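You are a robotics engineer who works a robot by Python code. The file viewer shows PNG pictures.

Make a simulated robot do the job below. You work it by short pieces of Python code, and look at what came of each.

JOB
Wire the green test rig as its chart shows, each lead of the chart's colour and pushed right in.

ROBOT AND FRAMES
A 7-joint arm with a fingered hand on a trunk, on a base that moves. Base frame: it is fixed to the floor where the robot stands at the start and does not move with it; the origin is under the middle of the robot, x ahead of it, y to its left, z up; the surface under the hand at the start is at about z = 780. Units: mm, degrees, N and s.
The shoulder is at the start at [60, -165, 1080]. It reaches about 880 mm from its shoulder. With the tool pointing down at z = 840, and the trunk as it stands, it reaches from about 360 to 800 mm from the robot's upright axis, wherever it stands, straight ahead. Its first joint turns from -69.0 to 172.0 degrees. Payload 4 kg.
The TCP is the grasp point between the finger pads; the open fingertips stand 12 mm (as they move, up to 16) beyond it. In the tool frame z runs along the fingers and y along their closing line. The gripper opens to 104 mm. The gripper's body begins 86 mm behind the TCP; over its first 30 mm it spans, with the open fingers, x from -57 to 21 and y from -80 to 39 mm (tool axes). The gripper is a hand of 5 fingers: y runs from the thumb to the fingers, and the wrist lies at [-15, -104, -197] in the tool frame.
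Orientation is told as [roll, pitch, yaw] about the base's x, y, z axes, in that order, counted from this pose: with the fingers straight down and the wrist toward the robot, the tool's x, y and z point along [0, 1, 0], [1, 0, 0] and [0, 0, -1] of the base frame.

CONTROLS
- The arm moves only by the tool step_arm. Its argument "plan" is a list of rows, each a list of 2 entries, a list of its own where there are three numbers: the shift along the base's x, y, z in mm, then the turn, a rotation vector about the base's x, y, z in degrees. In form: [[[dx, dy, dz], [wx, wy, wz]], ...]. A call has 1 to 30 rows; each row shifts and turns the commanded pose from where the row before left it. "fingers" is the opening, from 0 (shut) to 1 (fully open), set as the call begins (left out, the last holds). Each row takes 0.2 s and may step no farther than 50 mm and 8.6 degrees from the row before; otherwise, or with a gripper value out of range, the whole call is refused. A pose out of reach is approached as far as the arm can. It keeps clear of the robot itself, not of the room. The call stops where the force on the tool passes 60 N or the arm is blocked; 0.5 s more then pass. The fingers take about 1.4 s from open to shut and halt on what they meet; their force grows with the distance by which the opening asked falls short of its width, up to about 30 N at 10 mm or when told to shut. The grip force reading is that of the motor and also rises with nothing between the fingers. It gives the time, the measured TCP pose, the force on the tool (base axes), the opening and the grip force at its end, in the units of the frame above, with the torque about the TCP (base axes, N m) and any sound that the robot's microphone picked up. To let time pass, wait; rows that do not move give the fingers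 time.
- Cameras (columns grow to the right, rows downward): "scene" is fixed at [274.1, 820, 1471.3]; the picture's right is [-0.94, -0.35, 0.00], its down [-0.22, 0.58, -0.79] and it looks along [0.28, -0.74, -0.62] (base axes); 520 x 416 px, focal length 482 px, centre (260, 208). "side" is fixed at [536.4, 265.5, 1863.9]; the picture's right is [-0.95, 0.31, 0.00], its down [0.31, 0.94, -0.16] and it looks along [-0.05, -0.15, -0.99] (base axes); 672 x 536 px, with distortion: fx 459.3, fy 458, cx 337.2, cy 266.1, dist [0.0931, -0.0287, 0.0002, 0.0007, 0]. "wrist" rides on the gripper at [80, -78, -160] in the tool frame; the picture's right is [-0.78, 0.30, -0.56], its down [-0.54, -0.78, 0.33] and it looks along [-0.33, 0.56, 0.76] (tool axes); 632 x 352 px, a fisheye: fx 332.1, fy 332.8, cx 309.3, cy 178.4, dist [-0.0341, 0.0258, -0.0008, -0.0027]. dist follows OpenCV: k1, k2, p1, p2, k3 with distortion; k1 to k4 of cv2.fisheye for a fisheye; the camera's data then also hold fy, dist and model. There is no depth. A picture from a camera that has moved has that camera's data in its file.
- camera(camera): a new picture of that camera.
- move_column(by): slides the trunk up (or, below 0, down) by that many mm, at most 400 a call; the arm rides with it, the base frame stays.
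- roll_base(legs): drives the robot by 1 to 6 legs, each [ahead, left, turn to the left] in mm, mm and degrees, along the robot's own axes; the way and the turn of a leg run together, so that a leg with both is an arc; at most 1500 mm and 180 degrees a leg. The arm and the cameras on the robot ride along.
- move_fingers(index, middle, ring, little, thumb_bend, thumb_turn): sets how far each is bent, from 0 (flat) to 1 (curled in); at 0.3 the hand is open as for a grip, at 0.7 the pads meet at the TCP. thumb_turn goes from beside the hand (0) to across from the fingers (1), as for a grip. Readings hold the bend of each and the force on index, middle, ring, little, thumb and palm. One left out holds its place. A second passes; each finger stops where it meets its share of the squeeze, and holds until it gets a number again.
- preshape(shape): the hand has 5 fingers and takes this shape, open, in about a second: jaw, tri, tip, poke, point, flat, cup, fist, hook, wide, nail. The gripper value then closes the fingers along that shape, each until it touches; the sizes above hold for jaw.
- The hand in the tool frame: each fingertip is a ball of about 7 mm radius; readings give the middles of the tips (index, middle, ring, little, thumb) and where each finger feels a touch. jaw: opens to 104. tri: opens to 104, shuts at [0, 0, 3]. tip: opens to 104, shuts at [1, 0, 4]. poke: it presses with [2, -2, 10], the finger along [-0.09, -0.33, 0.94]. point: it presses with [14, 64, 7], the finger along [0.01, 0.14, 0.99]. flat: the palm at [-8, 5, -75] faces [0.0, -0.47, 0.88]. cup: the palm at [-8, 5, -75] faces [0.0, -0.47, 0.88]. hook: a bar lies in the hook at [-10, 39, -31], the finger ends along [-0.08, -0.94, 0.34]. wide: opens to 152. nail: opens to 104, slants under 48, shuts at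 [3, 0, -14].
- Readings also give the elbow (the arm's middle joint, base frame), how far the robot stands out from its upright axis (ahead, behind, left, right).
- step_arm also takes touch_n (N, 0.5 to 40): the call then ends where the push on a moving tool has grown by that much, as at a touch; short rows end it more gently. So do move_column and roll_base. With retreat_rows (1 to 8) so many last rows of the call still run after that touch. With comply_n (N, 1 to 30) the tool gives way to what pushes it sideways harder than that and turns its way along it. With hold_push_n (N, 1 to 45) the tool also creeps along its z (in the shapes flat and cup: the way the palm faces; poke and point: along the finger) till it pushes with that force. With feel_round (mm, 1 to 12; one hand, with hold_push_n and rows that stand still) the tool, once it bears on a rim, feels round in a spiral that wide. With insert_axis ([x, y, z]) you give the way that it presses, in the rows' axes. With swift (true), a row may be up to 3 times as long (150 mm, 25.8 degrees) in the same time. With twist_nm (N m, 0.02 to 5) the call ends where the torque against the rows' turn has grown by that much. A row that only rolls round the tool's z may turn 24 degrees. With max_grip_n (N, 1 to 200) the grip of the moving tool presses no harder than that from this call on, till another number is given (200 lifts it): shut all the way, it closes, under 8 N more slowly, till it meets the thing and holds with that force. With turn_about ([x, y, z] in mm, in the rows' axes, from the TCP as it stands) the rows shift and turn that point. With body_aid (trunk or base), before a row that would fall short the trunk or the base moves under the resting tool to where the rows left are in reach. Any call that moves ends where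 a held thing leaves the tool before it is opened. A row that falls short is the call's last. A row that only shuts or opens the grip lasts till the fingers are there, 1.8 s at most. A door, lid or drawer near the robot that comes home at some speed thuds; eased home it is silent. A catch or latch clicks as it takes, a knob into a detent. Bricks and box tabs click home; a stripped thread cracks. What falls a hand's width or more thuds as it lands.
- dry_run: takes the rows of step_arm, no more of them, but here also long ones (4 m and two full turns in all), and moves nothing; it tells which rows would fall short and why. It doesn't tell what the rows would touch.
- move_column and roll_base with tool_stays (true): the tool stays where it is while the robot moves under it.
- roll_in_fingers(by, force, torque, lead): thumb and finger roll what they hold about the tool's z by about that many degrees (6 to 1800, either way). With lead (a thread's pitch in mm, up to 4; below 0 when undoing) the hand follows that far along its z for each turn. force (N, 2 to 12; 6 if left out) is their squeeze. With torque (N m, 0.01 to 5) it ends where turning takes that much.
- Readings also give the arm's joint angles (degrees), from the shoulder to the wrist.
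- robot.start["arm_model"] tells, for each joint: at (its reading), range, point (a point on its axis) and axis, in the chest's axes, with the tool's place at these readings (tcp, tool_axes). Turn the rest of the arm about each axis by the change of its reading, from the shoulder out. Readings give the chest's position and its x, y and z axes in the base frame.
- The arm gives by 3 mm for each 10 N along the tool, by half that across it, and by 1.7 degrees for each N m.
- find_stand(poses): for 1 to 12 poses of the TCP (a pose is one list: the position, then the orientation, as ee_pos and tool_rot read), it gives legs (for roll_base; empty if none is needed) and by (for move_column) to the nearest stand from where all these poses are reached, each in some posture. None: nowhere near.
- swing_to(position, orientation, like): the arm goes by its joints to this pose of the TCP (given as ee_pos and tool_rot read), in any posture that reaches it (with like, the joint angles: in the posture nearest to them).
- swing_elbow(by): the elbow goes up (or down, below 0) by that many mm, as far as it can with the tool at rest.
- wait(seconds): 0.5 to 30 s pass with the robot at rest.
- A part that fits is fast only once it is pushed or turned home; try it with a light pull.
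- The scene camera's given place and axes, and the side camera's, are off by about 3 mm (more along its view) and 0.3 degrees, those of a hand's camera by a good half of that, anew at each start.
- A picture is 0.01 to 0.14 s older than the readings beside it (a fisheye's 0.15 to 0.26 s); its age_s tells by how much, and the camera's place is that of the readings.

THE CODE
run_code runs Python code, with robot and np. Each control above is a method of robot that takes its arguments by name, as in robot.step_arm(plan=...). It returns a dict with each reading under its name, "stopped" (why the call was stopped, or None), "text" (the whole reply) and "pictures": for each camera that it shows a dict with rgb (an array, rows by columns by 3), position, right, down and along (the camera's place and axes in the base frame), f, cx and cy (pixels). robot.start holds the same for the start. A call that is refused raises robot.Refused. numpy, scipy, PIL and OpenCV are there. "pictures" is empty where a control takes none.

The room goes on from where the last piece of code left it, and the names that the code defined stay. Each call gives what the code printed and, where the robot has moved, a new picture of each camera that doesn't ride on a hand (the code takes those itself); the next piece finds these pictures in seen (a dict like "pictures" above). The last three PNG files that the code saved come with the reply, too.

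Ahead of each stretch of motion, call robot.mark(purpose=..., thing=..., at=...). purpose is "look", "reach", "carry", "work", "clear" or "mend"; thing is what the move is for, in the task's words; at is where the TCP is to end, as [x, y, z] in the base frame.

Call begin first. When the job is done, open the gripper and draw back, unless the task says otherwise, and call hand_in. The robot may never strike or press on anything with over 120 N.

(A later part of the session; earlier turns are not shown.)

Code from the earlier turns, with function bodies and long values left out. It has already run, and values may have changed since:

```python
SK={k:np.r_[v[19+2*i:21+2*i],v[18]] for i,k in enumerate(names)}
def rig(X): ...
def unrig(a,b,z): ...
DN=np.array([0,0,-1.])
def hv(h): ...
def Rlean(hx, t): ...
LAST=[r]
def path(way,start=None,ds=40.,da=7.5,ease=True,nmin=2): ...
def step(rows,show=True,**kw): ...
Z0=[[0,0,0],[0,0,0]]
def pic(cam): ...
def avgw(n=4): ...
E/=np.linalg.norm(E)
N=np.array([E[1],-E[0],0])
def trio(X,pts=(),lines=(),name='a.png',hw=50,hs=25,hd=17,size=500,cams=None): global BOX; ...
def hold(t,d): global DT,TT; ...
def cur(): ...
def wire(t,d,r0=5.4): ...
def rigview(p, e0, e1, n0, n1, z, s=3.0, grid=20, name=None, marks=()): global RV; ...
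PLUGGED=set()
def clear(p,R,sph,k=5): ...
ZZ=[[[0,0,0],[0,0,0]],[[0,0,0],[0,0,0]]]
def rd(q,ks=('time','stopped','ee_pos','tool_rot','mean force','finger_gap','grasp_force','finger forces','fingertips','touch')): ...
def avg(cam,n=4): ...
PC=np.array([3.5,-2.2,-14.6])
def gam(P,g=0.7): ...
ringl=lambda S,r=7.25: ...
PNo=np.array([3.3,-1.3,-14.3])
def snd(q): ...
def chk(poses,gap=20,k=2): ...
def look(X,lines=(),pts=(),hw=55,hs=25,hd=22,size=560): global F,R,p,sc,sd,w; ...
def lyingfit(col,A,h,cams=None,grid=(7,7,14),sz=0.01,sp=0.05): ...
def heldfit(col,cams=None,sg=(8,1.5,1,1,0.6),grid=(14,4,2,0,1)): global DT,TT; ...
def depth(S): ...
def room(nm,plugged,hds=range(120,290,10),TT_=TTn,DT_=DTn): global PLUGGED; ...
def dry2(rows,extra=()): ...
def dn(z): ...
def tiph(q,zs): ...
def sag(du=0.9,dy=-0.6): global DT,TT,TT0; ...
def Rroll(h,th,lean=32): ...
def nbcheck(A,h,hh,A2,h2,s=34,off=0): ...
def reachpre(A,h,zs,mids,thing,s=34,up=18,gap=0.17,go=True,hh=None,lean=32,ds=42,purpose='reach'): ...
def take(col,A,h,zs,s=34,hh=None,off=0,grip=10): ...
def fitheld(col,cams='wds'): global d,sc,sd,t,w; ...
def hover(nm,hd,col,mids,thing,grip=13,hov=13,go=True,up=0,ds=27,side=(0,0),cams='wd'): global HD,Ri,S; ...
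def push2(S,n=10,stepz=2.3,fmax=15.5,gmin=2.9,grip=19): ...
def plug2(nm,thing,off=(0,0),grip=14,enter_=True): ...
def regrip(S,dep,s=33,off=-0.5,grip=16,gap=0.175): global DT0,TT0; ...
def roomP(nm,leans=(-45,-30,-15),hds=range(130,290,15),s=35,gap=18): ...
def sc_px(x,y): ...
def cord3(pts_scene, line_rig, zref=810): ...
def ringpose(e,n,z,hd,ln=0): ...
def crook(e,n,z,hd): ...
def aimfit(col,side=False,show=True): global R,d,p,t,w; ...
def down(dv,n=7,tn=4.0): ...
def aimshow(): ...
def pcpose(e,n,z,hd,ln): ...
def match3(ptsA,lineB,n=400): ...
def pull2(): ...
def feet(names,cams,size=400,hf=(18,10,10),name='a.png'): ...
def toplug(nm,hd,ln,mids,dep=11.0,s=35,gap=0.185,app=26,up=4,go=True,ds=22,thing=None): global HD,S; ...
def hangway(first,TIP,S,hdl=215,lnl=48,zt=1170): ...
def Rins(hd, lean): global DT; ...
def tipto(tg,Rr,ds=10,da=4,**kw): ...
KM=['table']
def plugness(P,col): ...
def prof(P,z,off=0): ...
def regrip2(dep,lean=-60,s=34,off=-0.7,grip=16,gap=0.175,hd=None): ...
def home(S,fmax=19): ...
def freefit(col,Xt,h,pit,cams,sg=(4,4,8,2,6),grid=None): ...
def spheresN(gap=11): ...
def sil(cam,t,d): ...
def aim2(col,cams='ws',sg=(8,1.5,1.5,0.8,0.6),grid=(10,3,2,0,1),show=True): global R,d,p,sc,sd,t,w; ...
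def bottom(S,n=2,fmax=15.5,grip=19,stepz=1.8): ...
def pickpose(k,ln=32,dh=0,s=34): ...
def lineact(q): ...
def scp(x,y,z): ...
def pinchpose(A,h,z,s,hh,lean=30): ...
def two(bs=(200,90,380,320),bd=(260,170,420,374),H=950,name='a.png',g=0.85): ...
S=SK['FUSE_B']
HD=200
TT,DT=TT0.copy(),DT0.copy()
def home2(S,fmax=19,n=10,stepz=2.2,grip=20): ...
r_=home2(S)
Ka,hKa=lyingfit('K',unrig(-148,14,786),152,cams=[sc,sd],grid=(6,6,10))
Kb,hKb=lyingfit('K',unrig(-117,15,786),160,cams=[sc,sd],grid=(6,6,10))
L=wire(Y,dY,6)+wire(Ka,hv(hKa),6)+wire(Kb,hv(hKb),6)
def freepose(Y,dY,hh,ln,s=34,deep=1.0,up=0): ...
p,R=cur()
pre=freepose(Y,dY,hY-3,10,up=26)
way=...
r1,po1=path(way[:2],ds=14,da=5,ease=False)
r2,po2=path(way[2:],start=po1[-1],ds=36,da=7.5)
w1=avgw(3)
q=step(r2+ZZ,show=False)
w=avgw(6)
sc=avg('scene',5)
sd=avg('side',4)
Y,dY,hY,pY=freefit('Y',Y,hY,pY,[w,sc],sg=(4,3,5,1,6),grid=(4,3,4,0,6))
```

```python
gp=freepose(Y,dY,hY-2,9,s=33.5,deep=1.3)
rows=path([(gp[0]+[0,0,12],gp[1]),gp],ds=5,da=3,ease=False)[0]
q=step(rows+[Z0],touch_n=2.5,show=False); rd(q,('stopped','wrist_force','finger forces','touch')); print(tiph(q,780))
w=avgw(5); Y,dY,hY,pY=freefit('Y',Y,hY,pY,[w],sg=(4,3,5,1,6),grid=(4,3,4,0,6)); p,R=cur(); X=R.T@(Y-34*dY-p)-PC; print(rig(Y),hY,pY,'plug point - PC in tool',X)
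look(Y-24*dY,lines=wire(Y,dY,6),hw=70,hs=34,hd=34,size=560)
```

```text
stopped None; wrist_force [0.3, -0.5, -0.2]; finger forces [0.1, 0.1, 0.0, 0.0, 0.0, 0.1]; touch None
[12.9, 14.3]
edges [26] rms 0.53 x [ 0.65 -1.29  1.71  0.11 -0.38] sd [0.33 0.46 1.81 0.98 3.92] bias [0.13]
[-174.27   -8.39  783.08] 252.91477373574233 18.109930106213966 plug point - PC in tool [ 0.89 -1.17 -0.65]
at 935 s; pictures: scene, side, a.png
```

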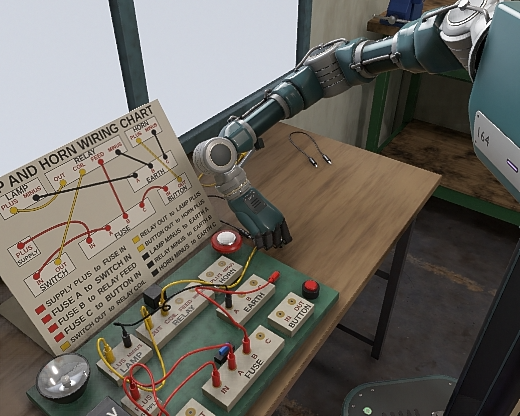

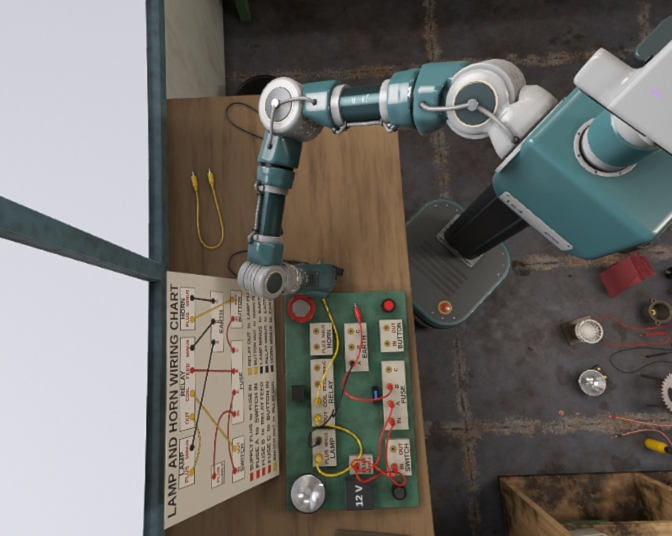

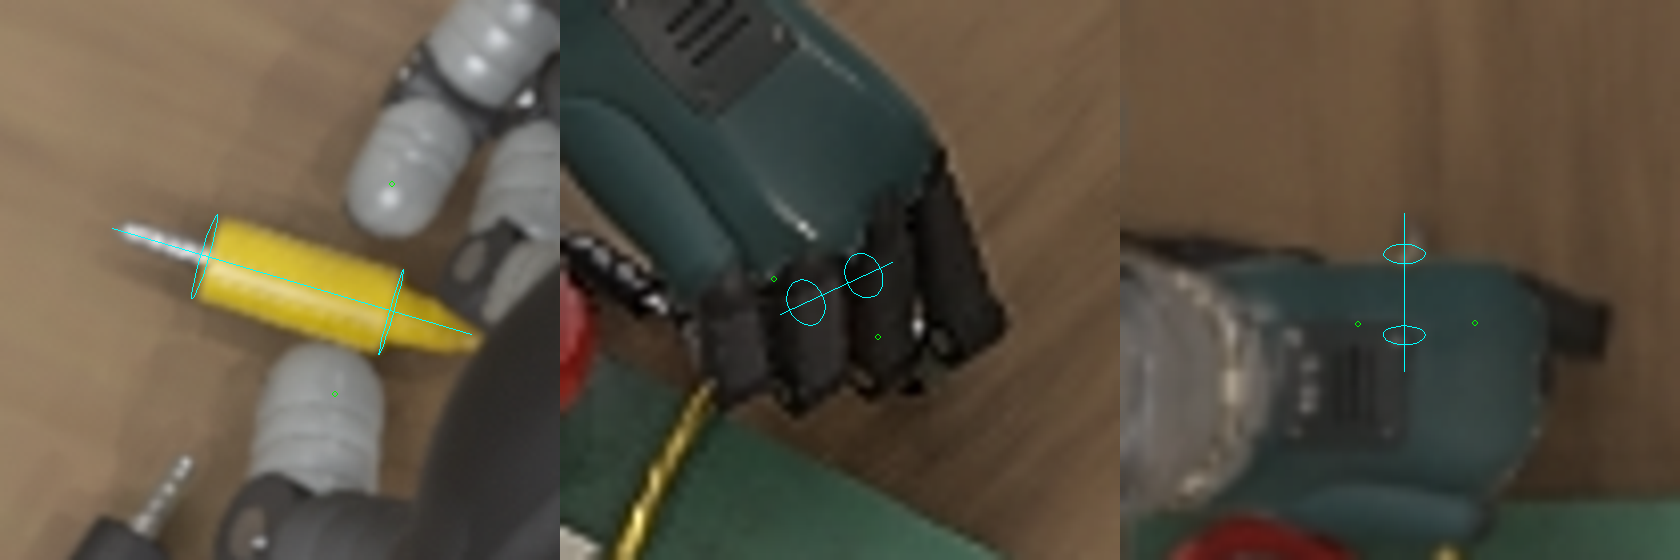

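```python
q=step([[(1.2*hv(hY)+[0,0,-1.8]).tolist(),[0,0,0]],Z0],show=False)
q=step([Z0]*4,fingers=0.0,max_grip_n=12,show=False); rd(q,('mean force','finger_gap','grasp_force','finger forces','touch'))
hold(Y,dY); TT0,DT0=TT.copy(),DT.copy(); TT0[1]=PC[1]; w=avgw(5)
t,d=heldfit('Y',cams=[w],sg=(8,3,3,1.5,0.6),grid=(8,4,3,0,1)); TT0,DT0=TT.copy(),DT.copy(); print('s %.1f'%((TT-PC)@DT))
look(t-24*d,lines=wire(t,d,6),hw=70,hs=34,hd=34,size=560)
```

```text
mean force [0.02, 0.18, 0.0]; finger_gap 7.6; grasp_force 12.0; finger forces [9.3, 0.1, 0.0, 0.1, 9.2, 0.1]; touch [[2.8, 5.2, -14.2], None, None, None, [2.8, -6.6, -16.4]]
edges [22] rms 0.65 x [-1.46 -0.24 -0.5   2.41 -0.88] sd [3.81 1.78 0.27 0.97 0.46] bias [-0.14]
held: TT [31.73 -3.19 -1.29] a 25.6 b -3.4
s 31.2
at 938 s; pictures: scene, side, a.png
```

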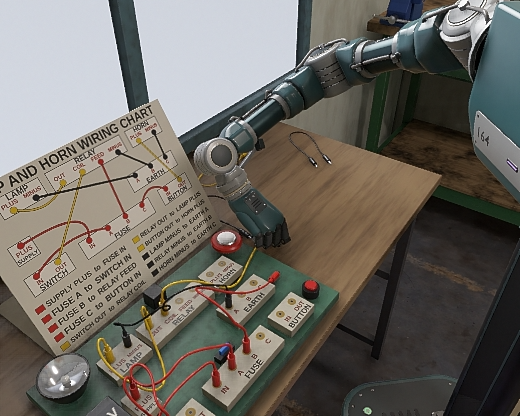

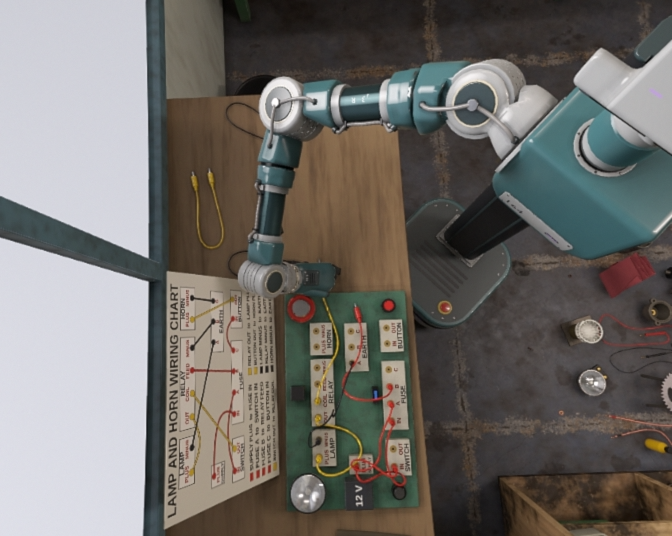

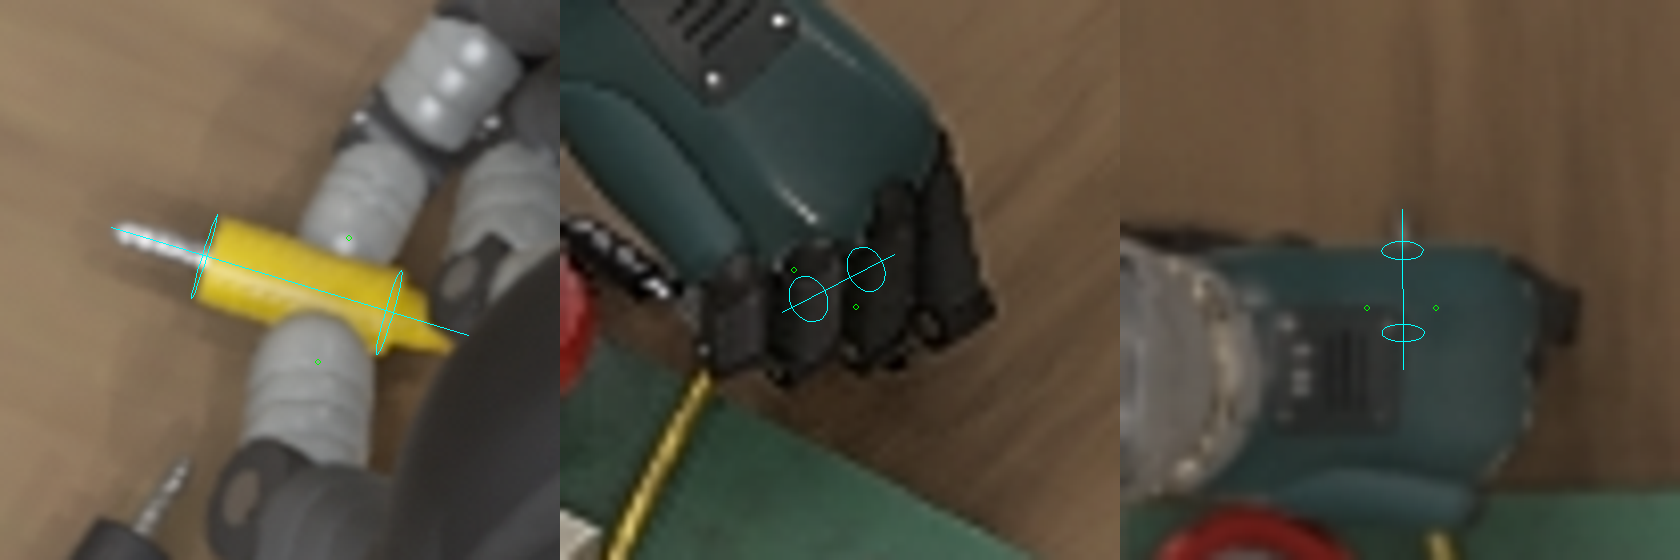

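```python
S=SK['SWITCH_OUT']; HD=184; sag(0.5,-0.3)
for hd in (180,184,188,192):
    Ri=Rins(hd,-68); print(hd,clear(S-[0,0,7]-Ri@TT,Ri,spheresN(7),3))
Ri=Rins(HD,-68); pf=S+[0,0,8]-Ri@TT; p,R=cur()
way=[(p+[0,0,20]+3*E,R),pcpose(-112,-14,880,249,16),pcpose(-55,-45,985,238,24),pcpose(35,-115,1040,216,24),pcpose(140,-175,1030,196,12),pcpose(232,-190,955,186,-30),(pf+[0,0,40]+8*hv(HD),Rlean(HD,-62)),(pf,Ri)]
rows,poses=path(way,ds=28,da=7); chk(poses[2:],7); print(len(rows),dry2(rows,dn(16)))
print([int(np.linalg.norm(a+b@(TT-53*DT)-SK['RELAY_COIL']-[0,0,40])) for a,b in poses])
```

```text
180 [(3.7, 'iDIP', 'SWITCH_IN'), (3.8, 'tP1', 'FUSE_IN'), (8.6, 'tIP', 'FUSE_IN')]
184 [(1.7, 'tP1', 'FUSE_IN'), (5.0, 'tMCP', 'FUSE_IN'), (5.7, 'iDIP', 'SWITCH_IN')]
188 [(-0.0, 'tP1', 'FUSE_IN'), (1.3, 'tMCP', 'FUSE_IN'), (7.7, 'iDIP', 'SWITCH_IN')]
192 [(-2.3, 'tMCP', 'FUSE_IN'), (-1.1, 'tP1', 'FUSE_IN'), (9.7, 'iDIP', 'SWITCH_IN')]
least clearance [((3.9, 'tP1', 'FUSE_IN'), 27), ((12.8, 'tP1', 'FUSE_IN'), 26), ((15.9, 'lDIP', 'horn'), 0)]
29 True
[279, 275, 266, 253, 241, 234, 229, 227, 226, 225, 226, 229, 230, 228, 228, 230, 234, 237, 239, 238, 237, 235, 231, 227, 222, 217, 210, 203, 194, 192]
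at 938 s; pictures: scene, side
```

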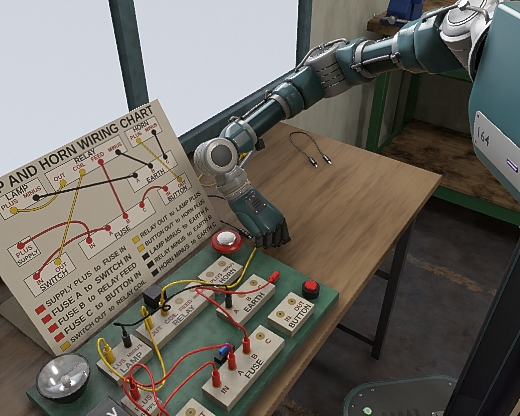

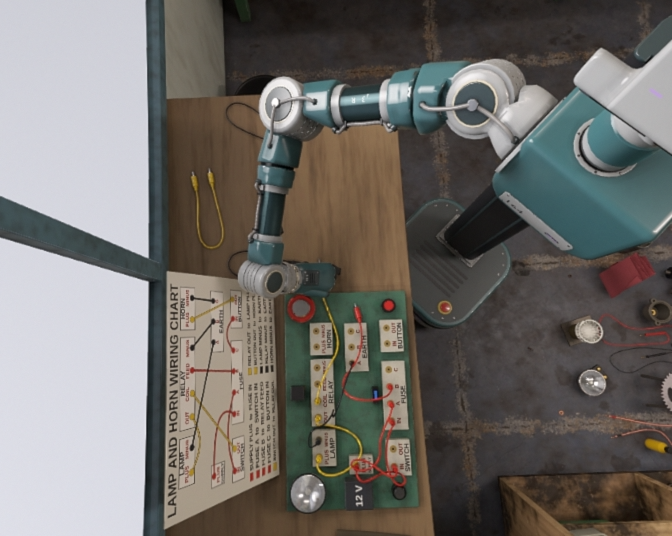

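```python
HD=180; Ri=Rins(HD,-68); pf=S+[0,0,8]-Ri@TT
way=way[:4]+[pcpose(140,-178,1030,194,12),pcpose(234,-192,955,183,-30),(pf+[0,0,40]+8*hv(HD),Rlean(HD,-62)),(pf,Ri)]
rows,poses=path(way,ds=28,da=7); print(len(rows),dry2(rows,dn(16)))
robot.mark(purpose='carry',thing='yellow plug to SWITCH OUT',at=pf.tolist())
q=step(rows[:17],show=False); rd(q,('stopped','wrist_force','finger_gap','grasp_force'))
sc=pic('scene'); sd=pic('side'); two(bs=(100,190,340,416),bd=(270,260,440,520),H=900)
```

```text
30 True
stopped None; wrist_force [-0.7, -0.1, 1.1]; finger_gap 7.6; grasp_force 11.4
at 942 s; pictures: scene, side, a.png
```

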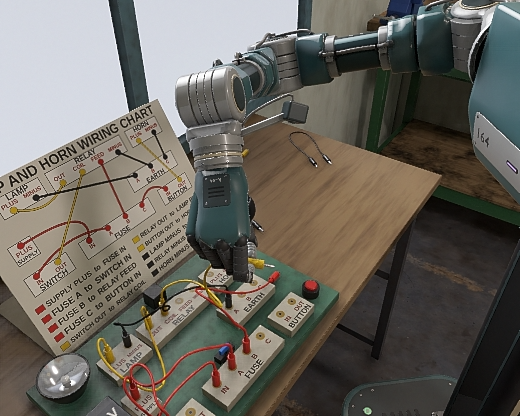

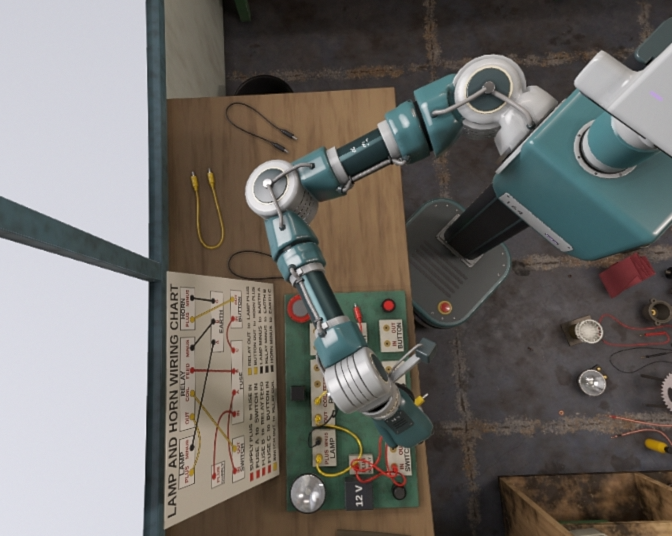

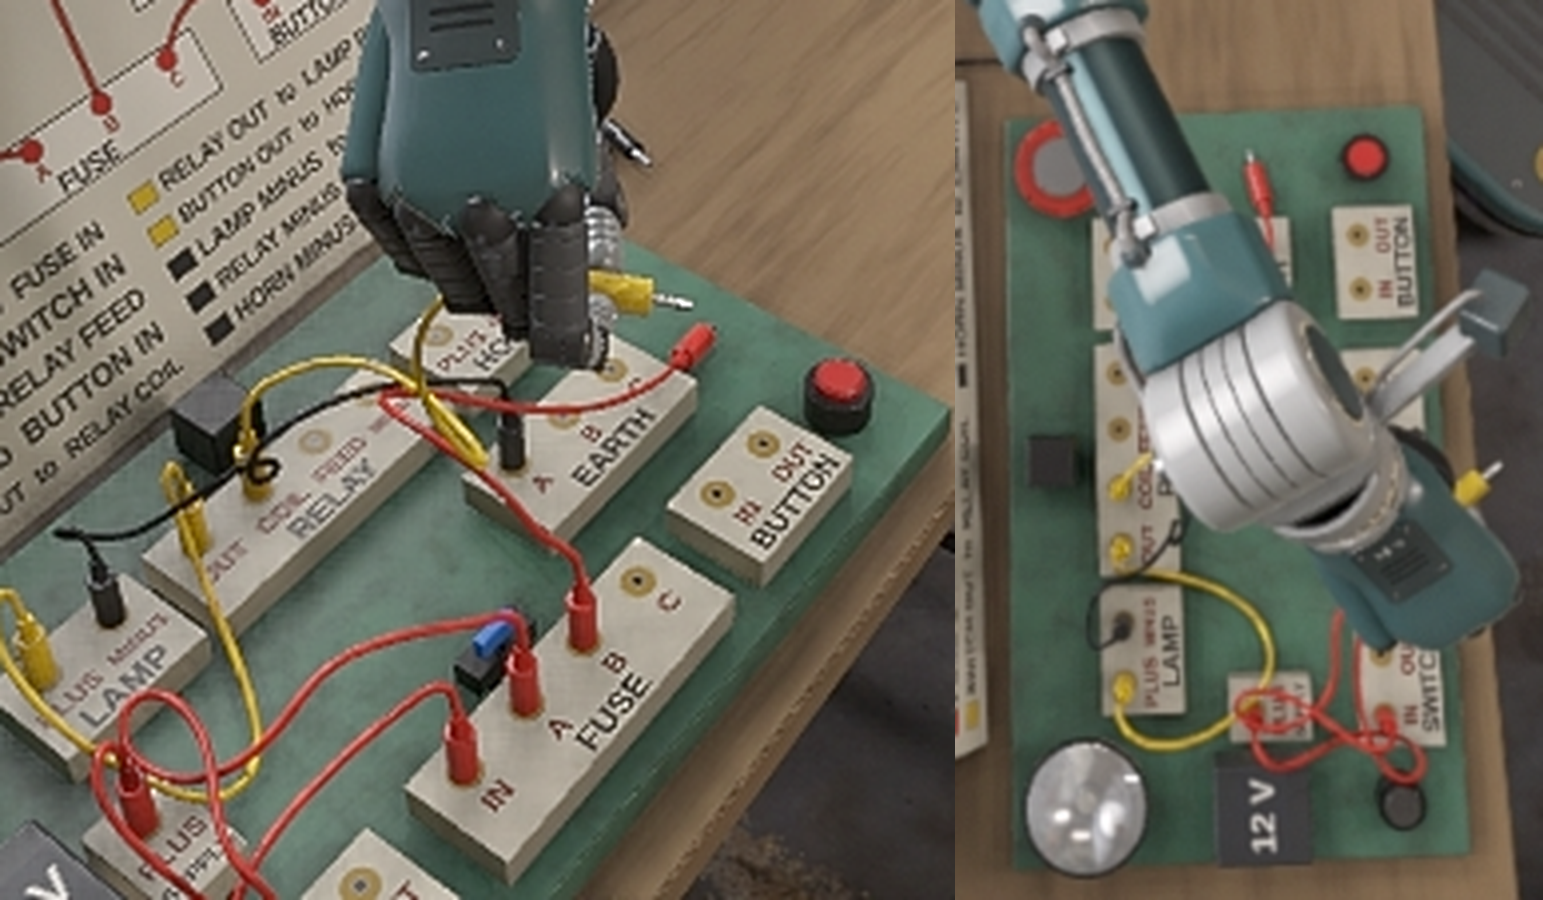

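```python
way=[pcpose(200,-215,1030,188,4),pcpose(262,-222,965,182,-30),(pf+[0,0,42]+12*hv(HD),Rlean(HD,-62)),(pf,Ri)]
rows,poses=path(way,ds=24,da=7); print(len(rows),dry2(rows,dn(16))); print([int(np.linalg.norm(a+b@(TT-53*DT)-SK['RELAY_COIL']-[0,0,40])) for a,b in poses])
q=step(rows+ZZ,show=False); rd(q,('stopped','mean force','finger_gap','grasp_force','finger forces','touch'))
r_=aim2('Y','wds',sg=(15,2,2,2,0.8),grid=(18,3,2,2,1)); two(bs=(100,230,300,416),bd=(290,320,440,520),H=900,name='b.png')
```

```text
15 True
[238, 243, 254, 266, 274, 279, 280, 278, 273, 263, 248, 230, 214, 203, 194, 192]
stopped None; mean force [0.56, 0.01, -0.14]; finger_gap 6.4; grasp_force 11.7; finger forces [10.1, 0.0, 0.0, 0.1, 9.9, 0.0]; touch [[4.0, 4.8, -15.3], None, None, None, [2.6, -7.3, -15.2]]
edges [18, 20, 0] rms 0.52 x [-2.6  -1.5   0.43  0.15 -0.11] sd [1.88 0.89 0.22 0.37 0.19] bias [ 0.37 -0.36  0.  ]
held: TT [32.36 -4.44 -1.86] a 23.0 b -4.8
ring seen: side 1.5 along -9.3 score 0.09 | tip-S [-2.37  2.29  5.36] | side as seen -4.6, along by model -1.3 | tilt 2
at 945 s; pictures: scene, side, a.png, b.png
```

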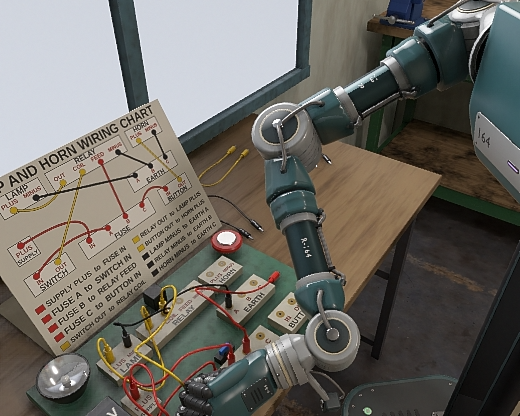

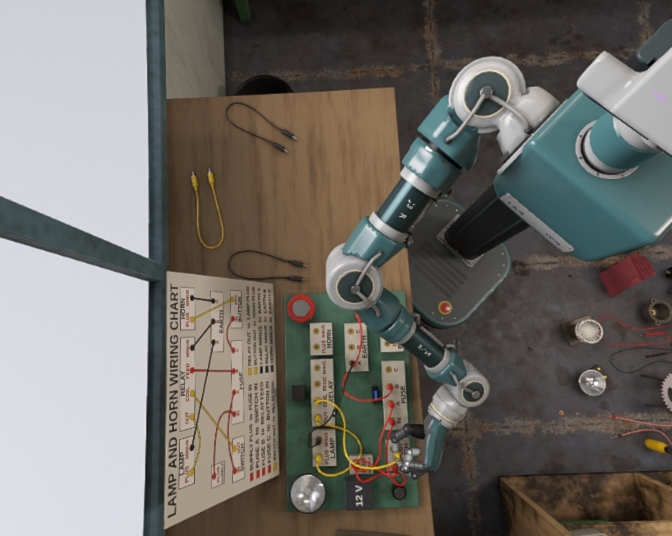

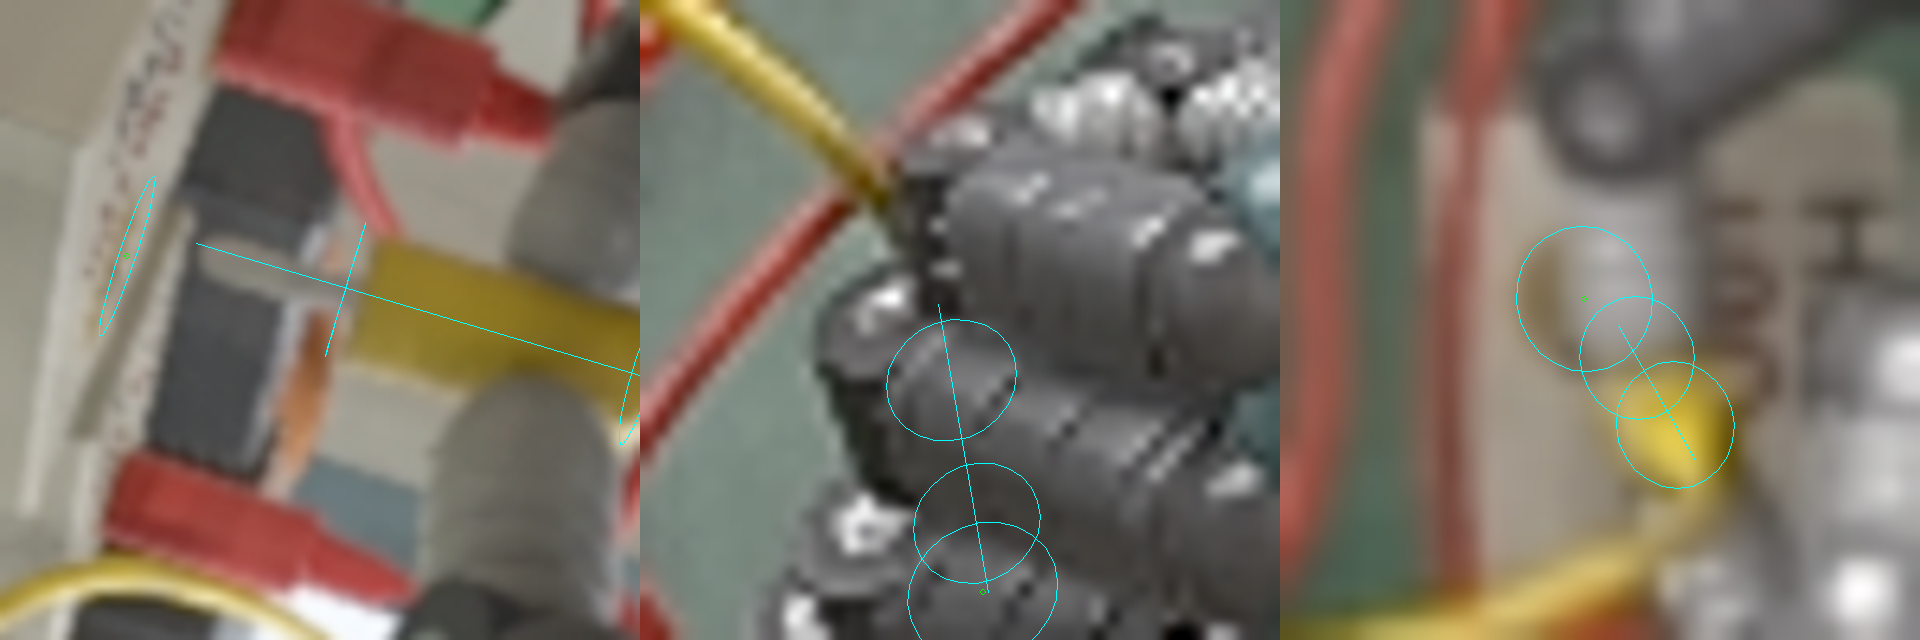

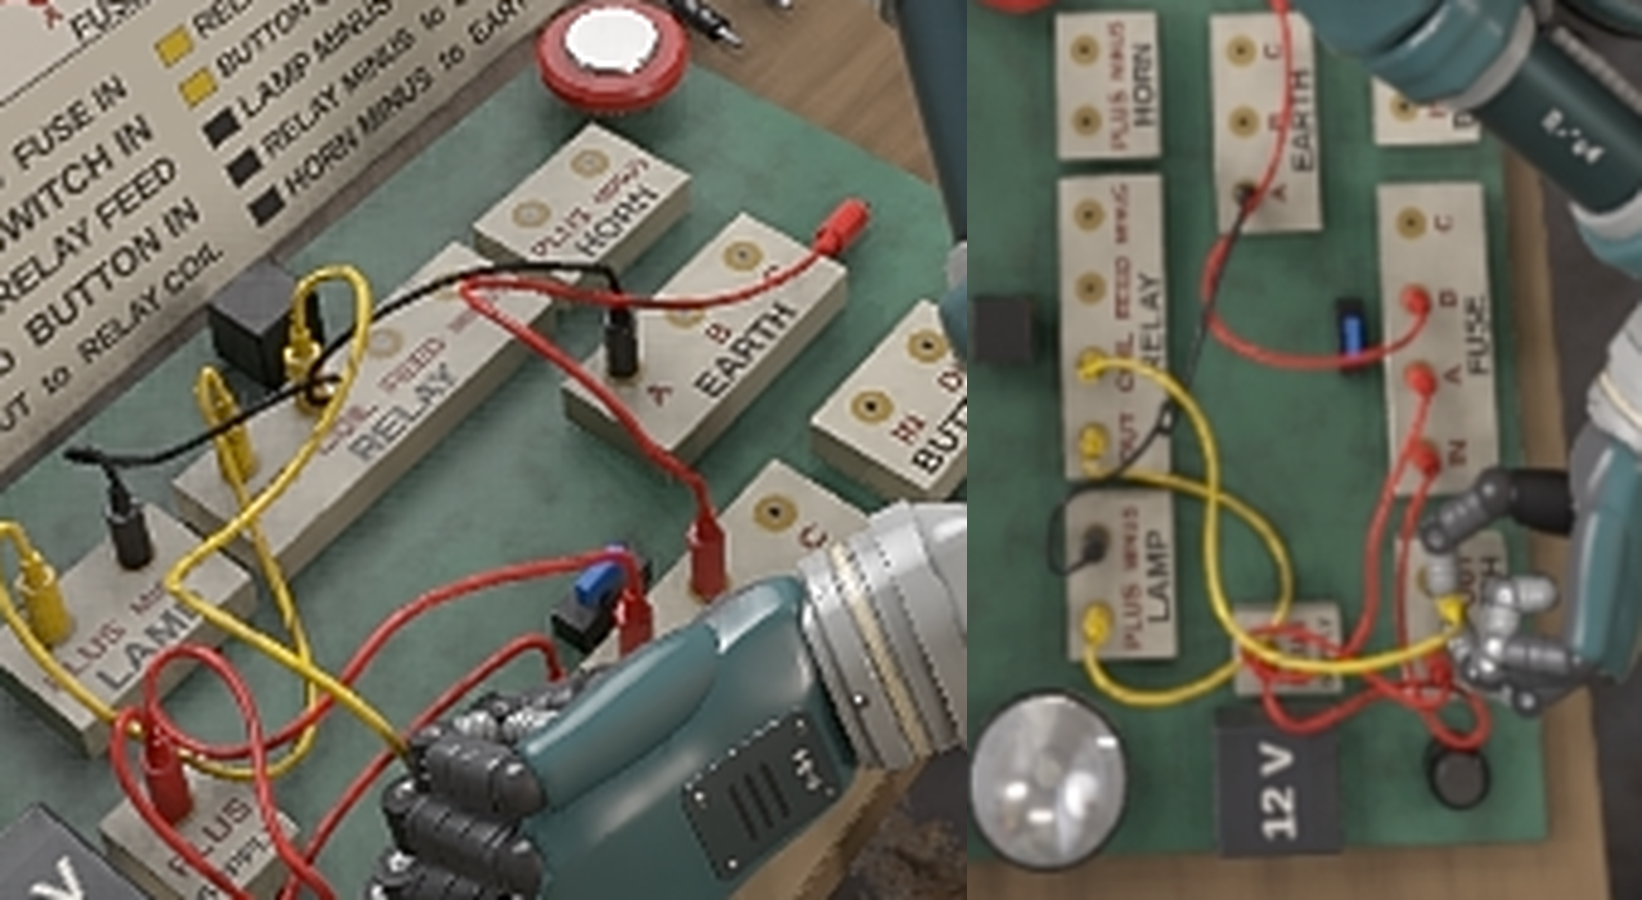

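```python
TT0,DT0=TT.copy(),DT.copy()
q=tipto(S+[0,0,2.0],Rins(HD,-67),ds=3,da=3)
r_=aim2('Y','wd',sg=(4,1.5,2.5,1.0,0.6),grid=(4,2,3,1,1))
```

```text
edges [18, 18] rms 0.59 x [-1.06 -1.05  0.81 -0.22 -0.13] sd [1.77 0.86 0.21 0.37 0.19] bias [ 0.31 -0.27]
held: TT [33.36 -5.23 -2.33] a 22.0 b -5.9
ring seen: side 0.5 along -1.1 score 0.06 | tip-S [ 0.29 -0.93  1.04] | side as seen 0.4, along by model -0.1 | tilt 1
at 946 s; pictures: scene, side, a.png
```

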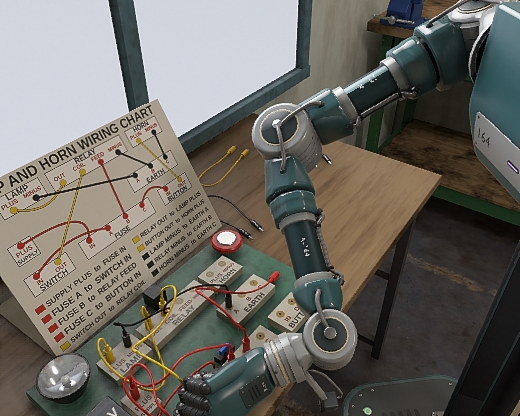

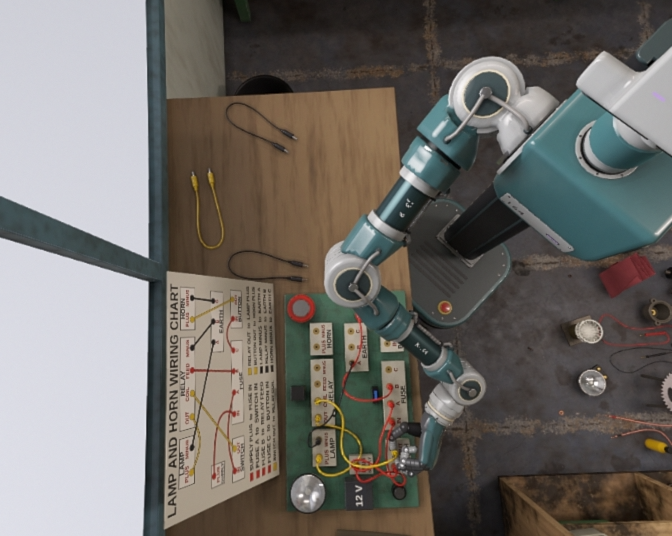

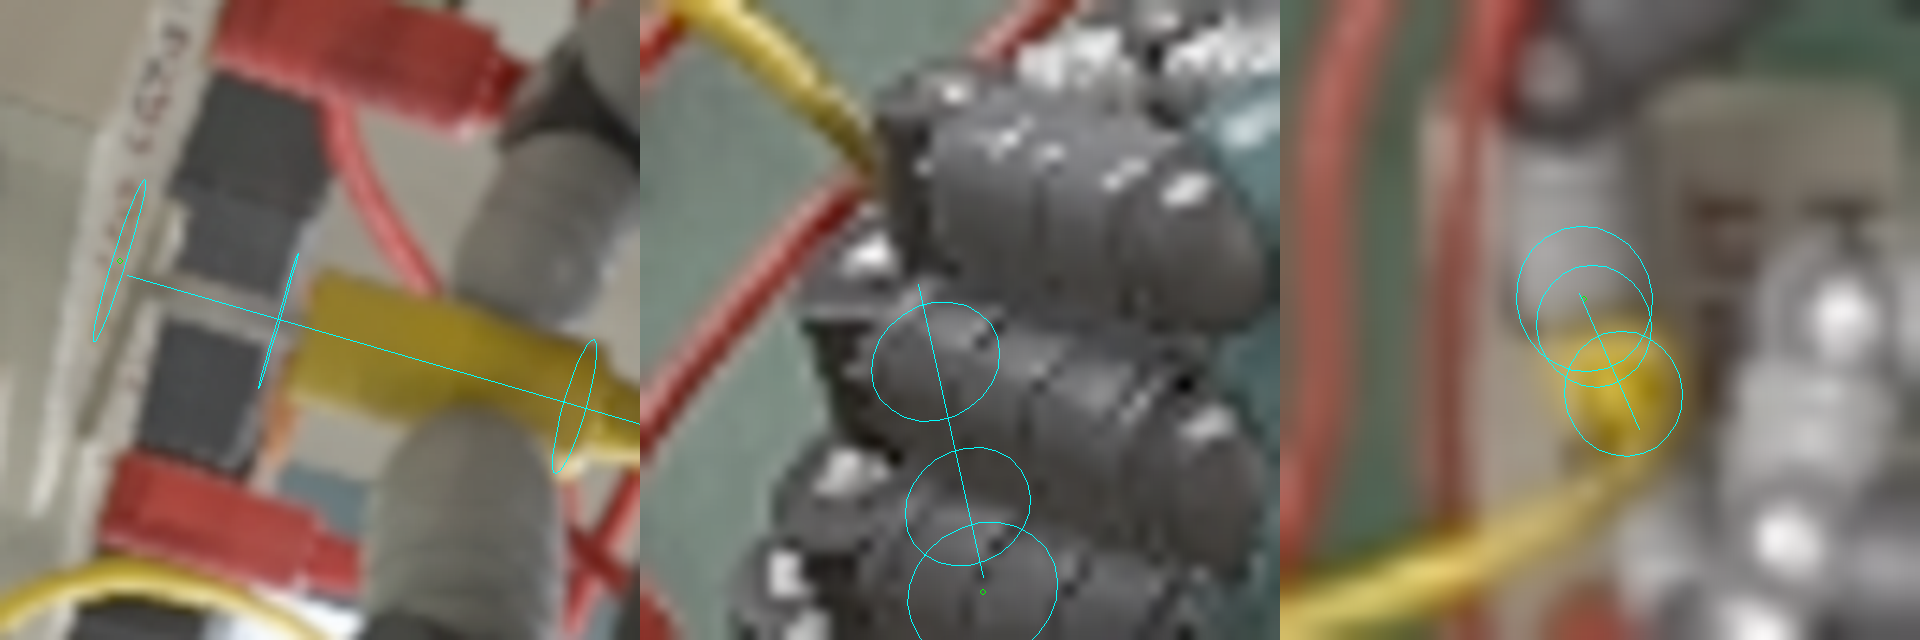

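```python
TT=TT-2.2*DT; TT0,DT0=TT.copy(),DT.copy()
robot.mark(purpose='work',thing='yellow plug into SWITCH OUT',at=(cur()[0]+[0,0,-17]).tolist())
q=step([[[-0.2,0.4,-1.5],[0,0,0]]]+dn(1.2)*6,touch_n=2.6,show=False); print(q['stopped'],q['wrist_force'],'depth %.1f'%depth(S),q['finger_gap'])
q=step(ZZ,show=False); lineact(q); print(q['touch'])
def view3(dep,dz=16):
    global w,sc,sd
    w=avgw(5); sc=avg('scene',5); sd=avg('side',5)
    trio(S+[0,0,dz],lines=wire(S-[0,0,dep],DN,6)+[ringl(S)],pts=[S],hw=50,hs=22,hd=16,size=640,cams=(gam(w,0.8),gam(sc,0.65),gam(sd,0.75)))
view3(depth(S))
```

```text
stopped in row 5: the force on the tool changed by as much as was asked; the commanded pose now lies on the row's line, as far along as the tool got [-0.1, -0.4, -0.2] depth 0.4 7.0
F [0.16, -0.2, -0.11] gap 7.0 line near -23.8 index -24.5 | pinch near -0.5 index 0.5 up 30.3 | depth -0.3 []
[[4.2, 5.1, -15.0], None, None, None, [3.6, -7.0, -14.4]]
at 948 s; pictures: scene, side, a.png
```

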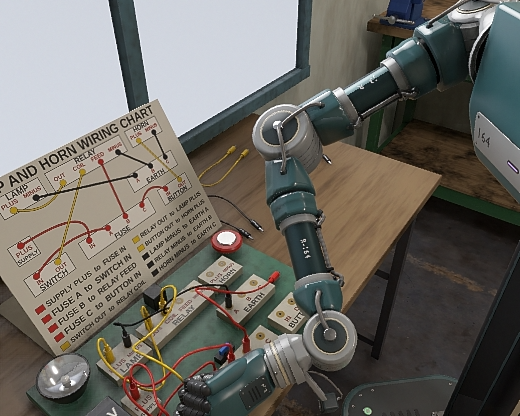

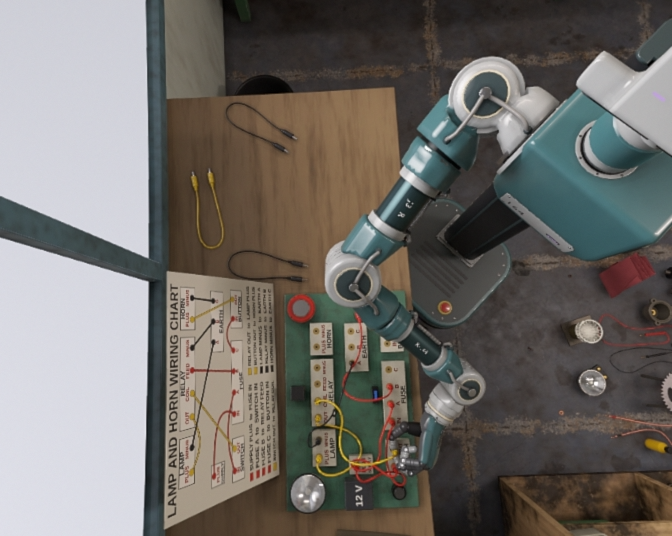

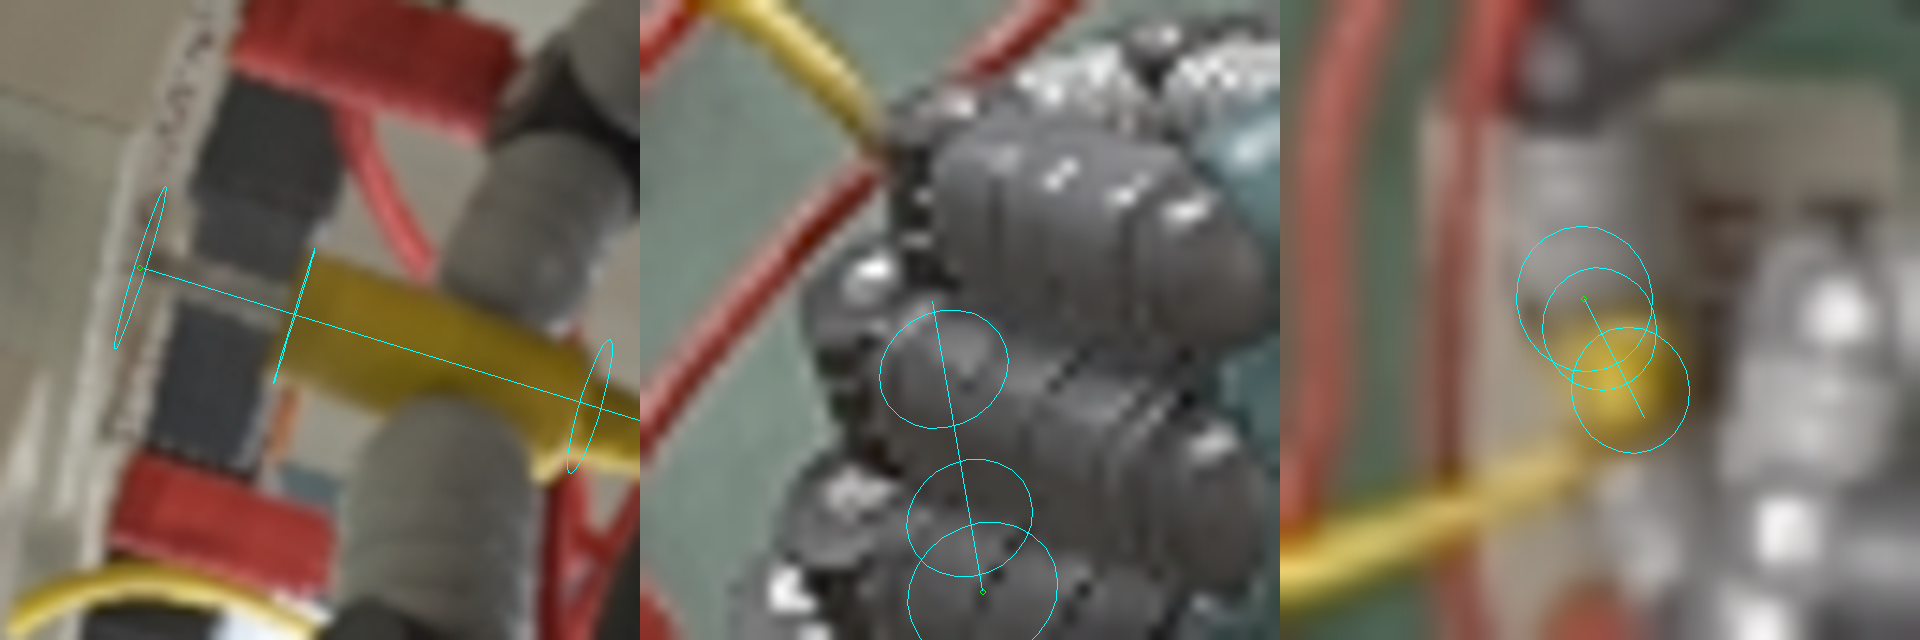

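```python
q=step([[[1.6,-0.1,0.2],[0,0,0]],Z0],show=False)
q=step(dn(1.0)*6,touch_n=2.8,show=False); print(q['stopped'],q['wrist_force'],'depth %.1f'%depth(S),q['finger_gap'])
q=step(ZZ,show=False); lineact(q); view3(depth(S))
```

```text
stopped in row 6: the force on the tool changed by as much as was asked; the commanded pose now lies on the row's line, as far along as the tool got [0.3, -0.1, 0.8] depth 3.6 6.6
F [-0.57, 0.06, 0.8] gap 6.6 line near -17.7 index 9.0 | pinch near -1.6 index -0.7 up 26.8 | depth 3.6 []
at 951 s; pictures: scene, side, a.png
```

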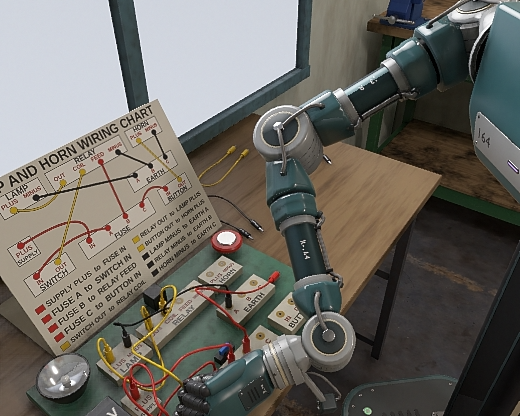

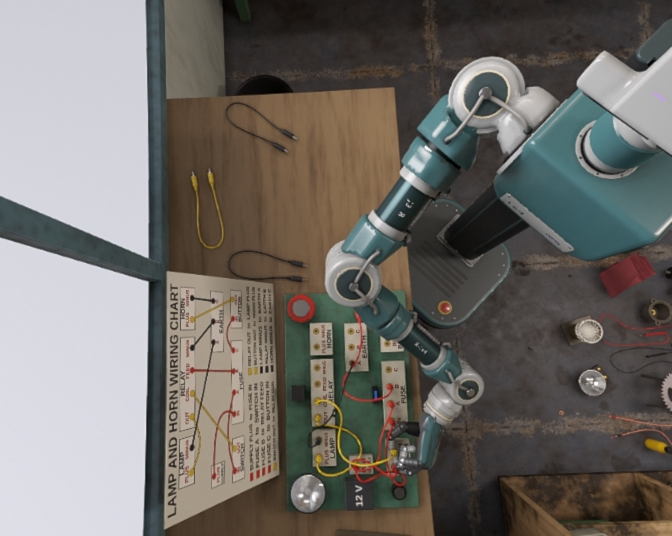

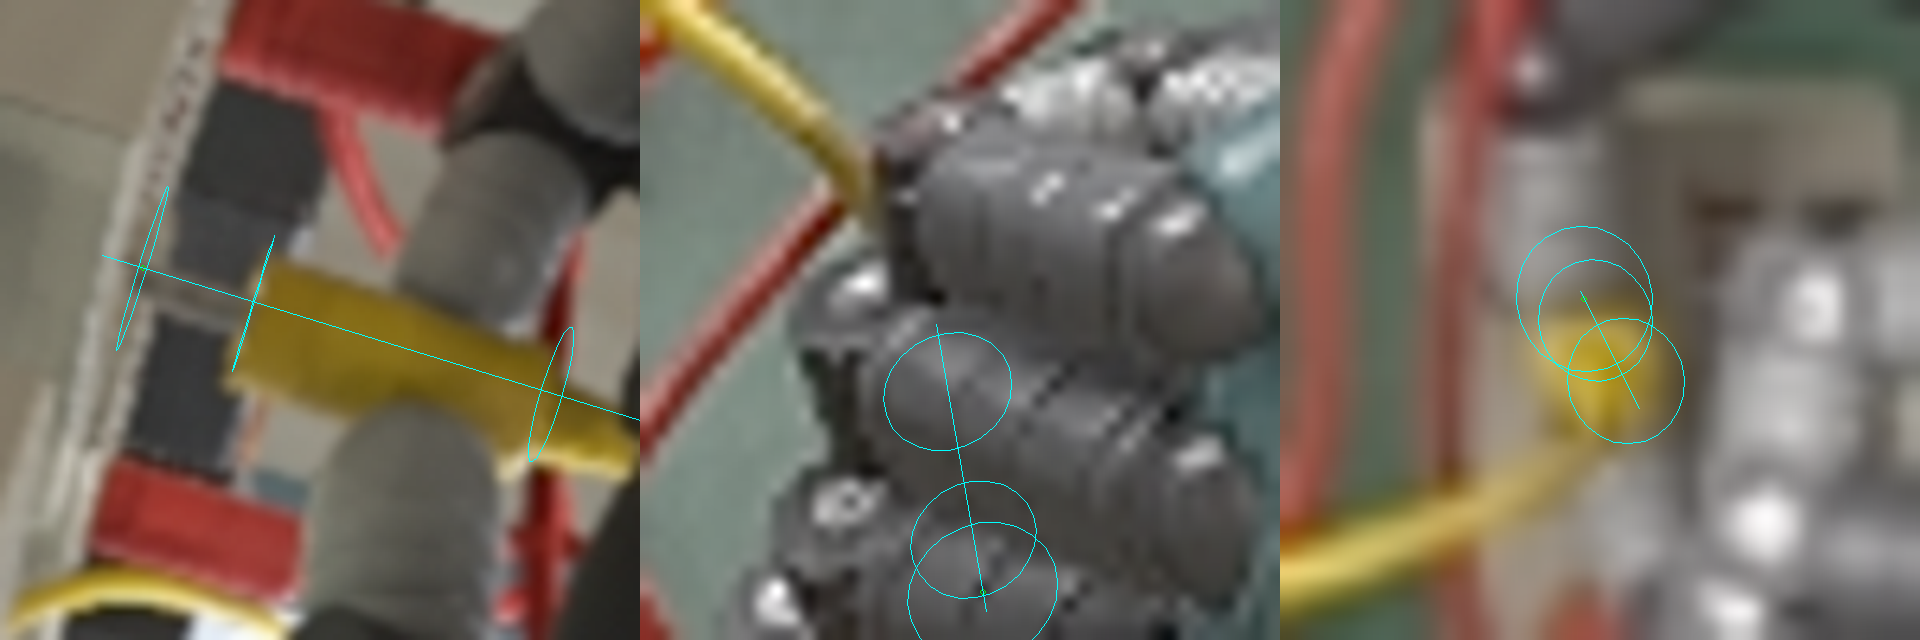

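```python
q=step([[[-0.6,0.2,-1.5],[0,0,0]]]+ZZ,show=False,max_grip_n=19); lineact(q)
r_=home2(S,n=12); print(r_)
if r_=='home': pull2()
view3(13.4,14); print(LAST[0].get('touch'))
```

```text
F [-0.65, 0.1, 2.27] gap 6.0 line near -10.1 index -0.7 | pinch near -2.2 index 0.1 up 27.3 | depth 4.2 []
F [-0.58, -0.2, 4.45] gap 5.9 line near -10.3 index 4.3 | pinch near -1.8 index 0.5 up 26.5 | depth 4.6 []
F [-1.72, -1.59, 5.19] gap 5.9 line near -14.6 index 7.9 | pinch near -1.6 index 0.7 up 23.6 | depth 7.7 []
F [-1.46, -0.95, 6.71] gap 5.9 line near -7.0 index 8.9 | pinch near -1.8 index 1.3 up 22.1 | depth 9.6 []
F [-0.86, 0.6, 9.26] gap 6.2 line near -4.0 index 3.3 | pinch near -0.2 index 1.1 up 20.3 | depth 10.6 []
F [-0.67, 0.47, 11.81] gap 6.3 line near -2.6 index 1.5 | pinch near -0.4 index 0.1 up 20.2 | depth 10.8 []
F [-0.57, -0.54, 9.32] gap 6.3 line near 1.6 index 1.7 | pinch near -1.5 index 0.8 up 16.8 | depth 14.2 [('heard', 'snap')]
F [-0.08, -0.04, 11.68] gap 6.3 line near 0.4 index 5.3 | pinch near -0.3 index 1.3 up 17.0 | depth 14.9 []
F [-0.07, -0.61, 14.14] gap 6.6 line near -1.3 index 2.1 | pinch near -0.1 index 0.5 up 15.6 | depth 15.3 []
home
pull [0.93, 0.38, -3.72] 6.4 depth 12.8 []
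[[3.1, 4.3, -15.6], None, None, None, [4.1, -7.0, -14.8]]
at 959 s; pictures: scene, side, a.png
```

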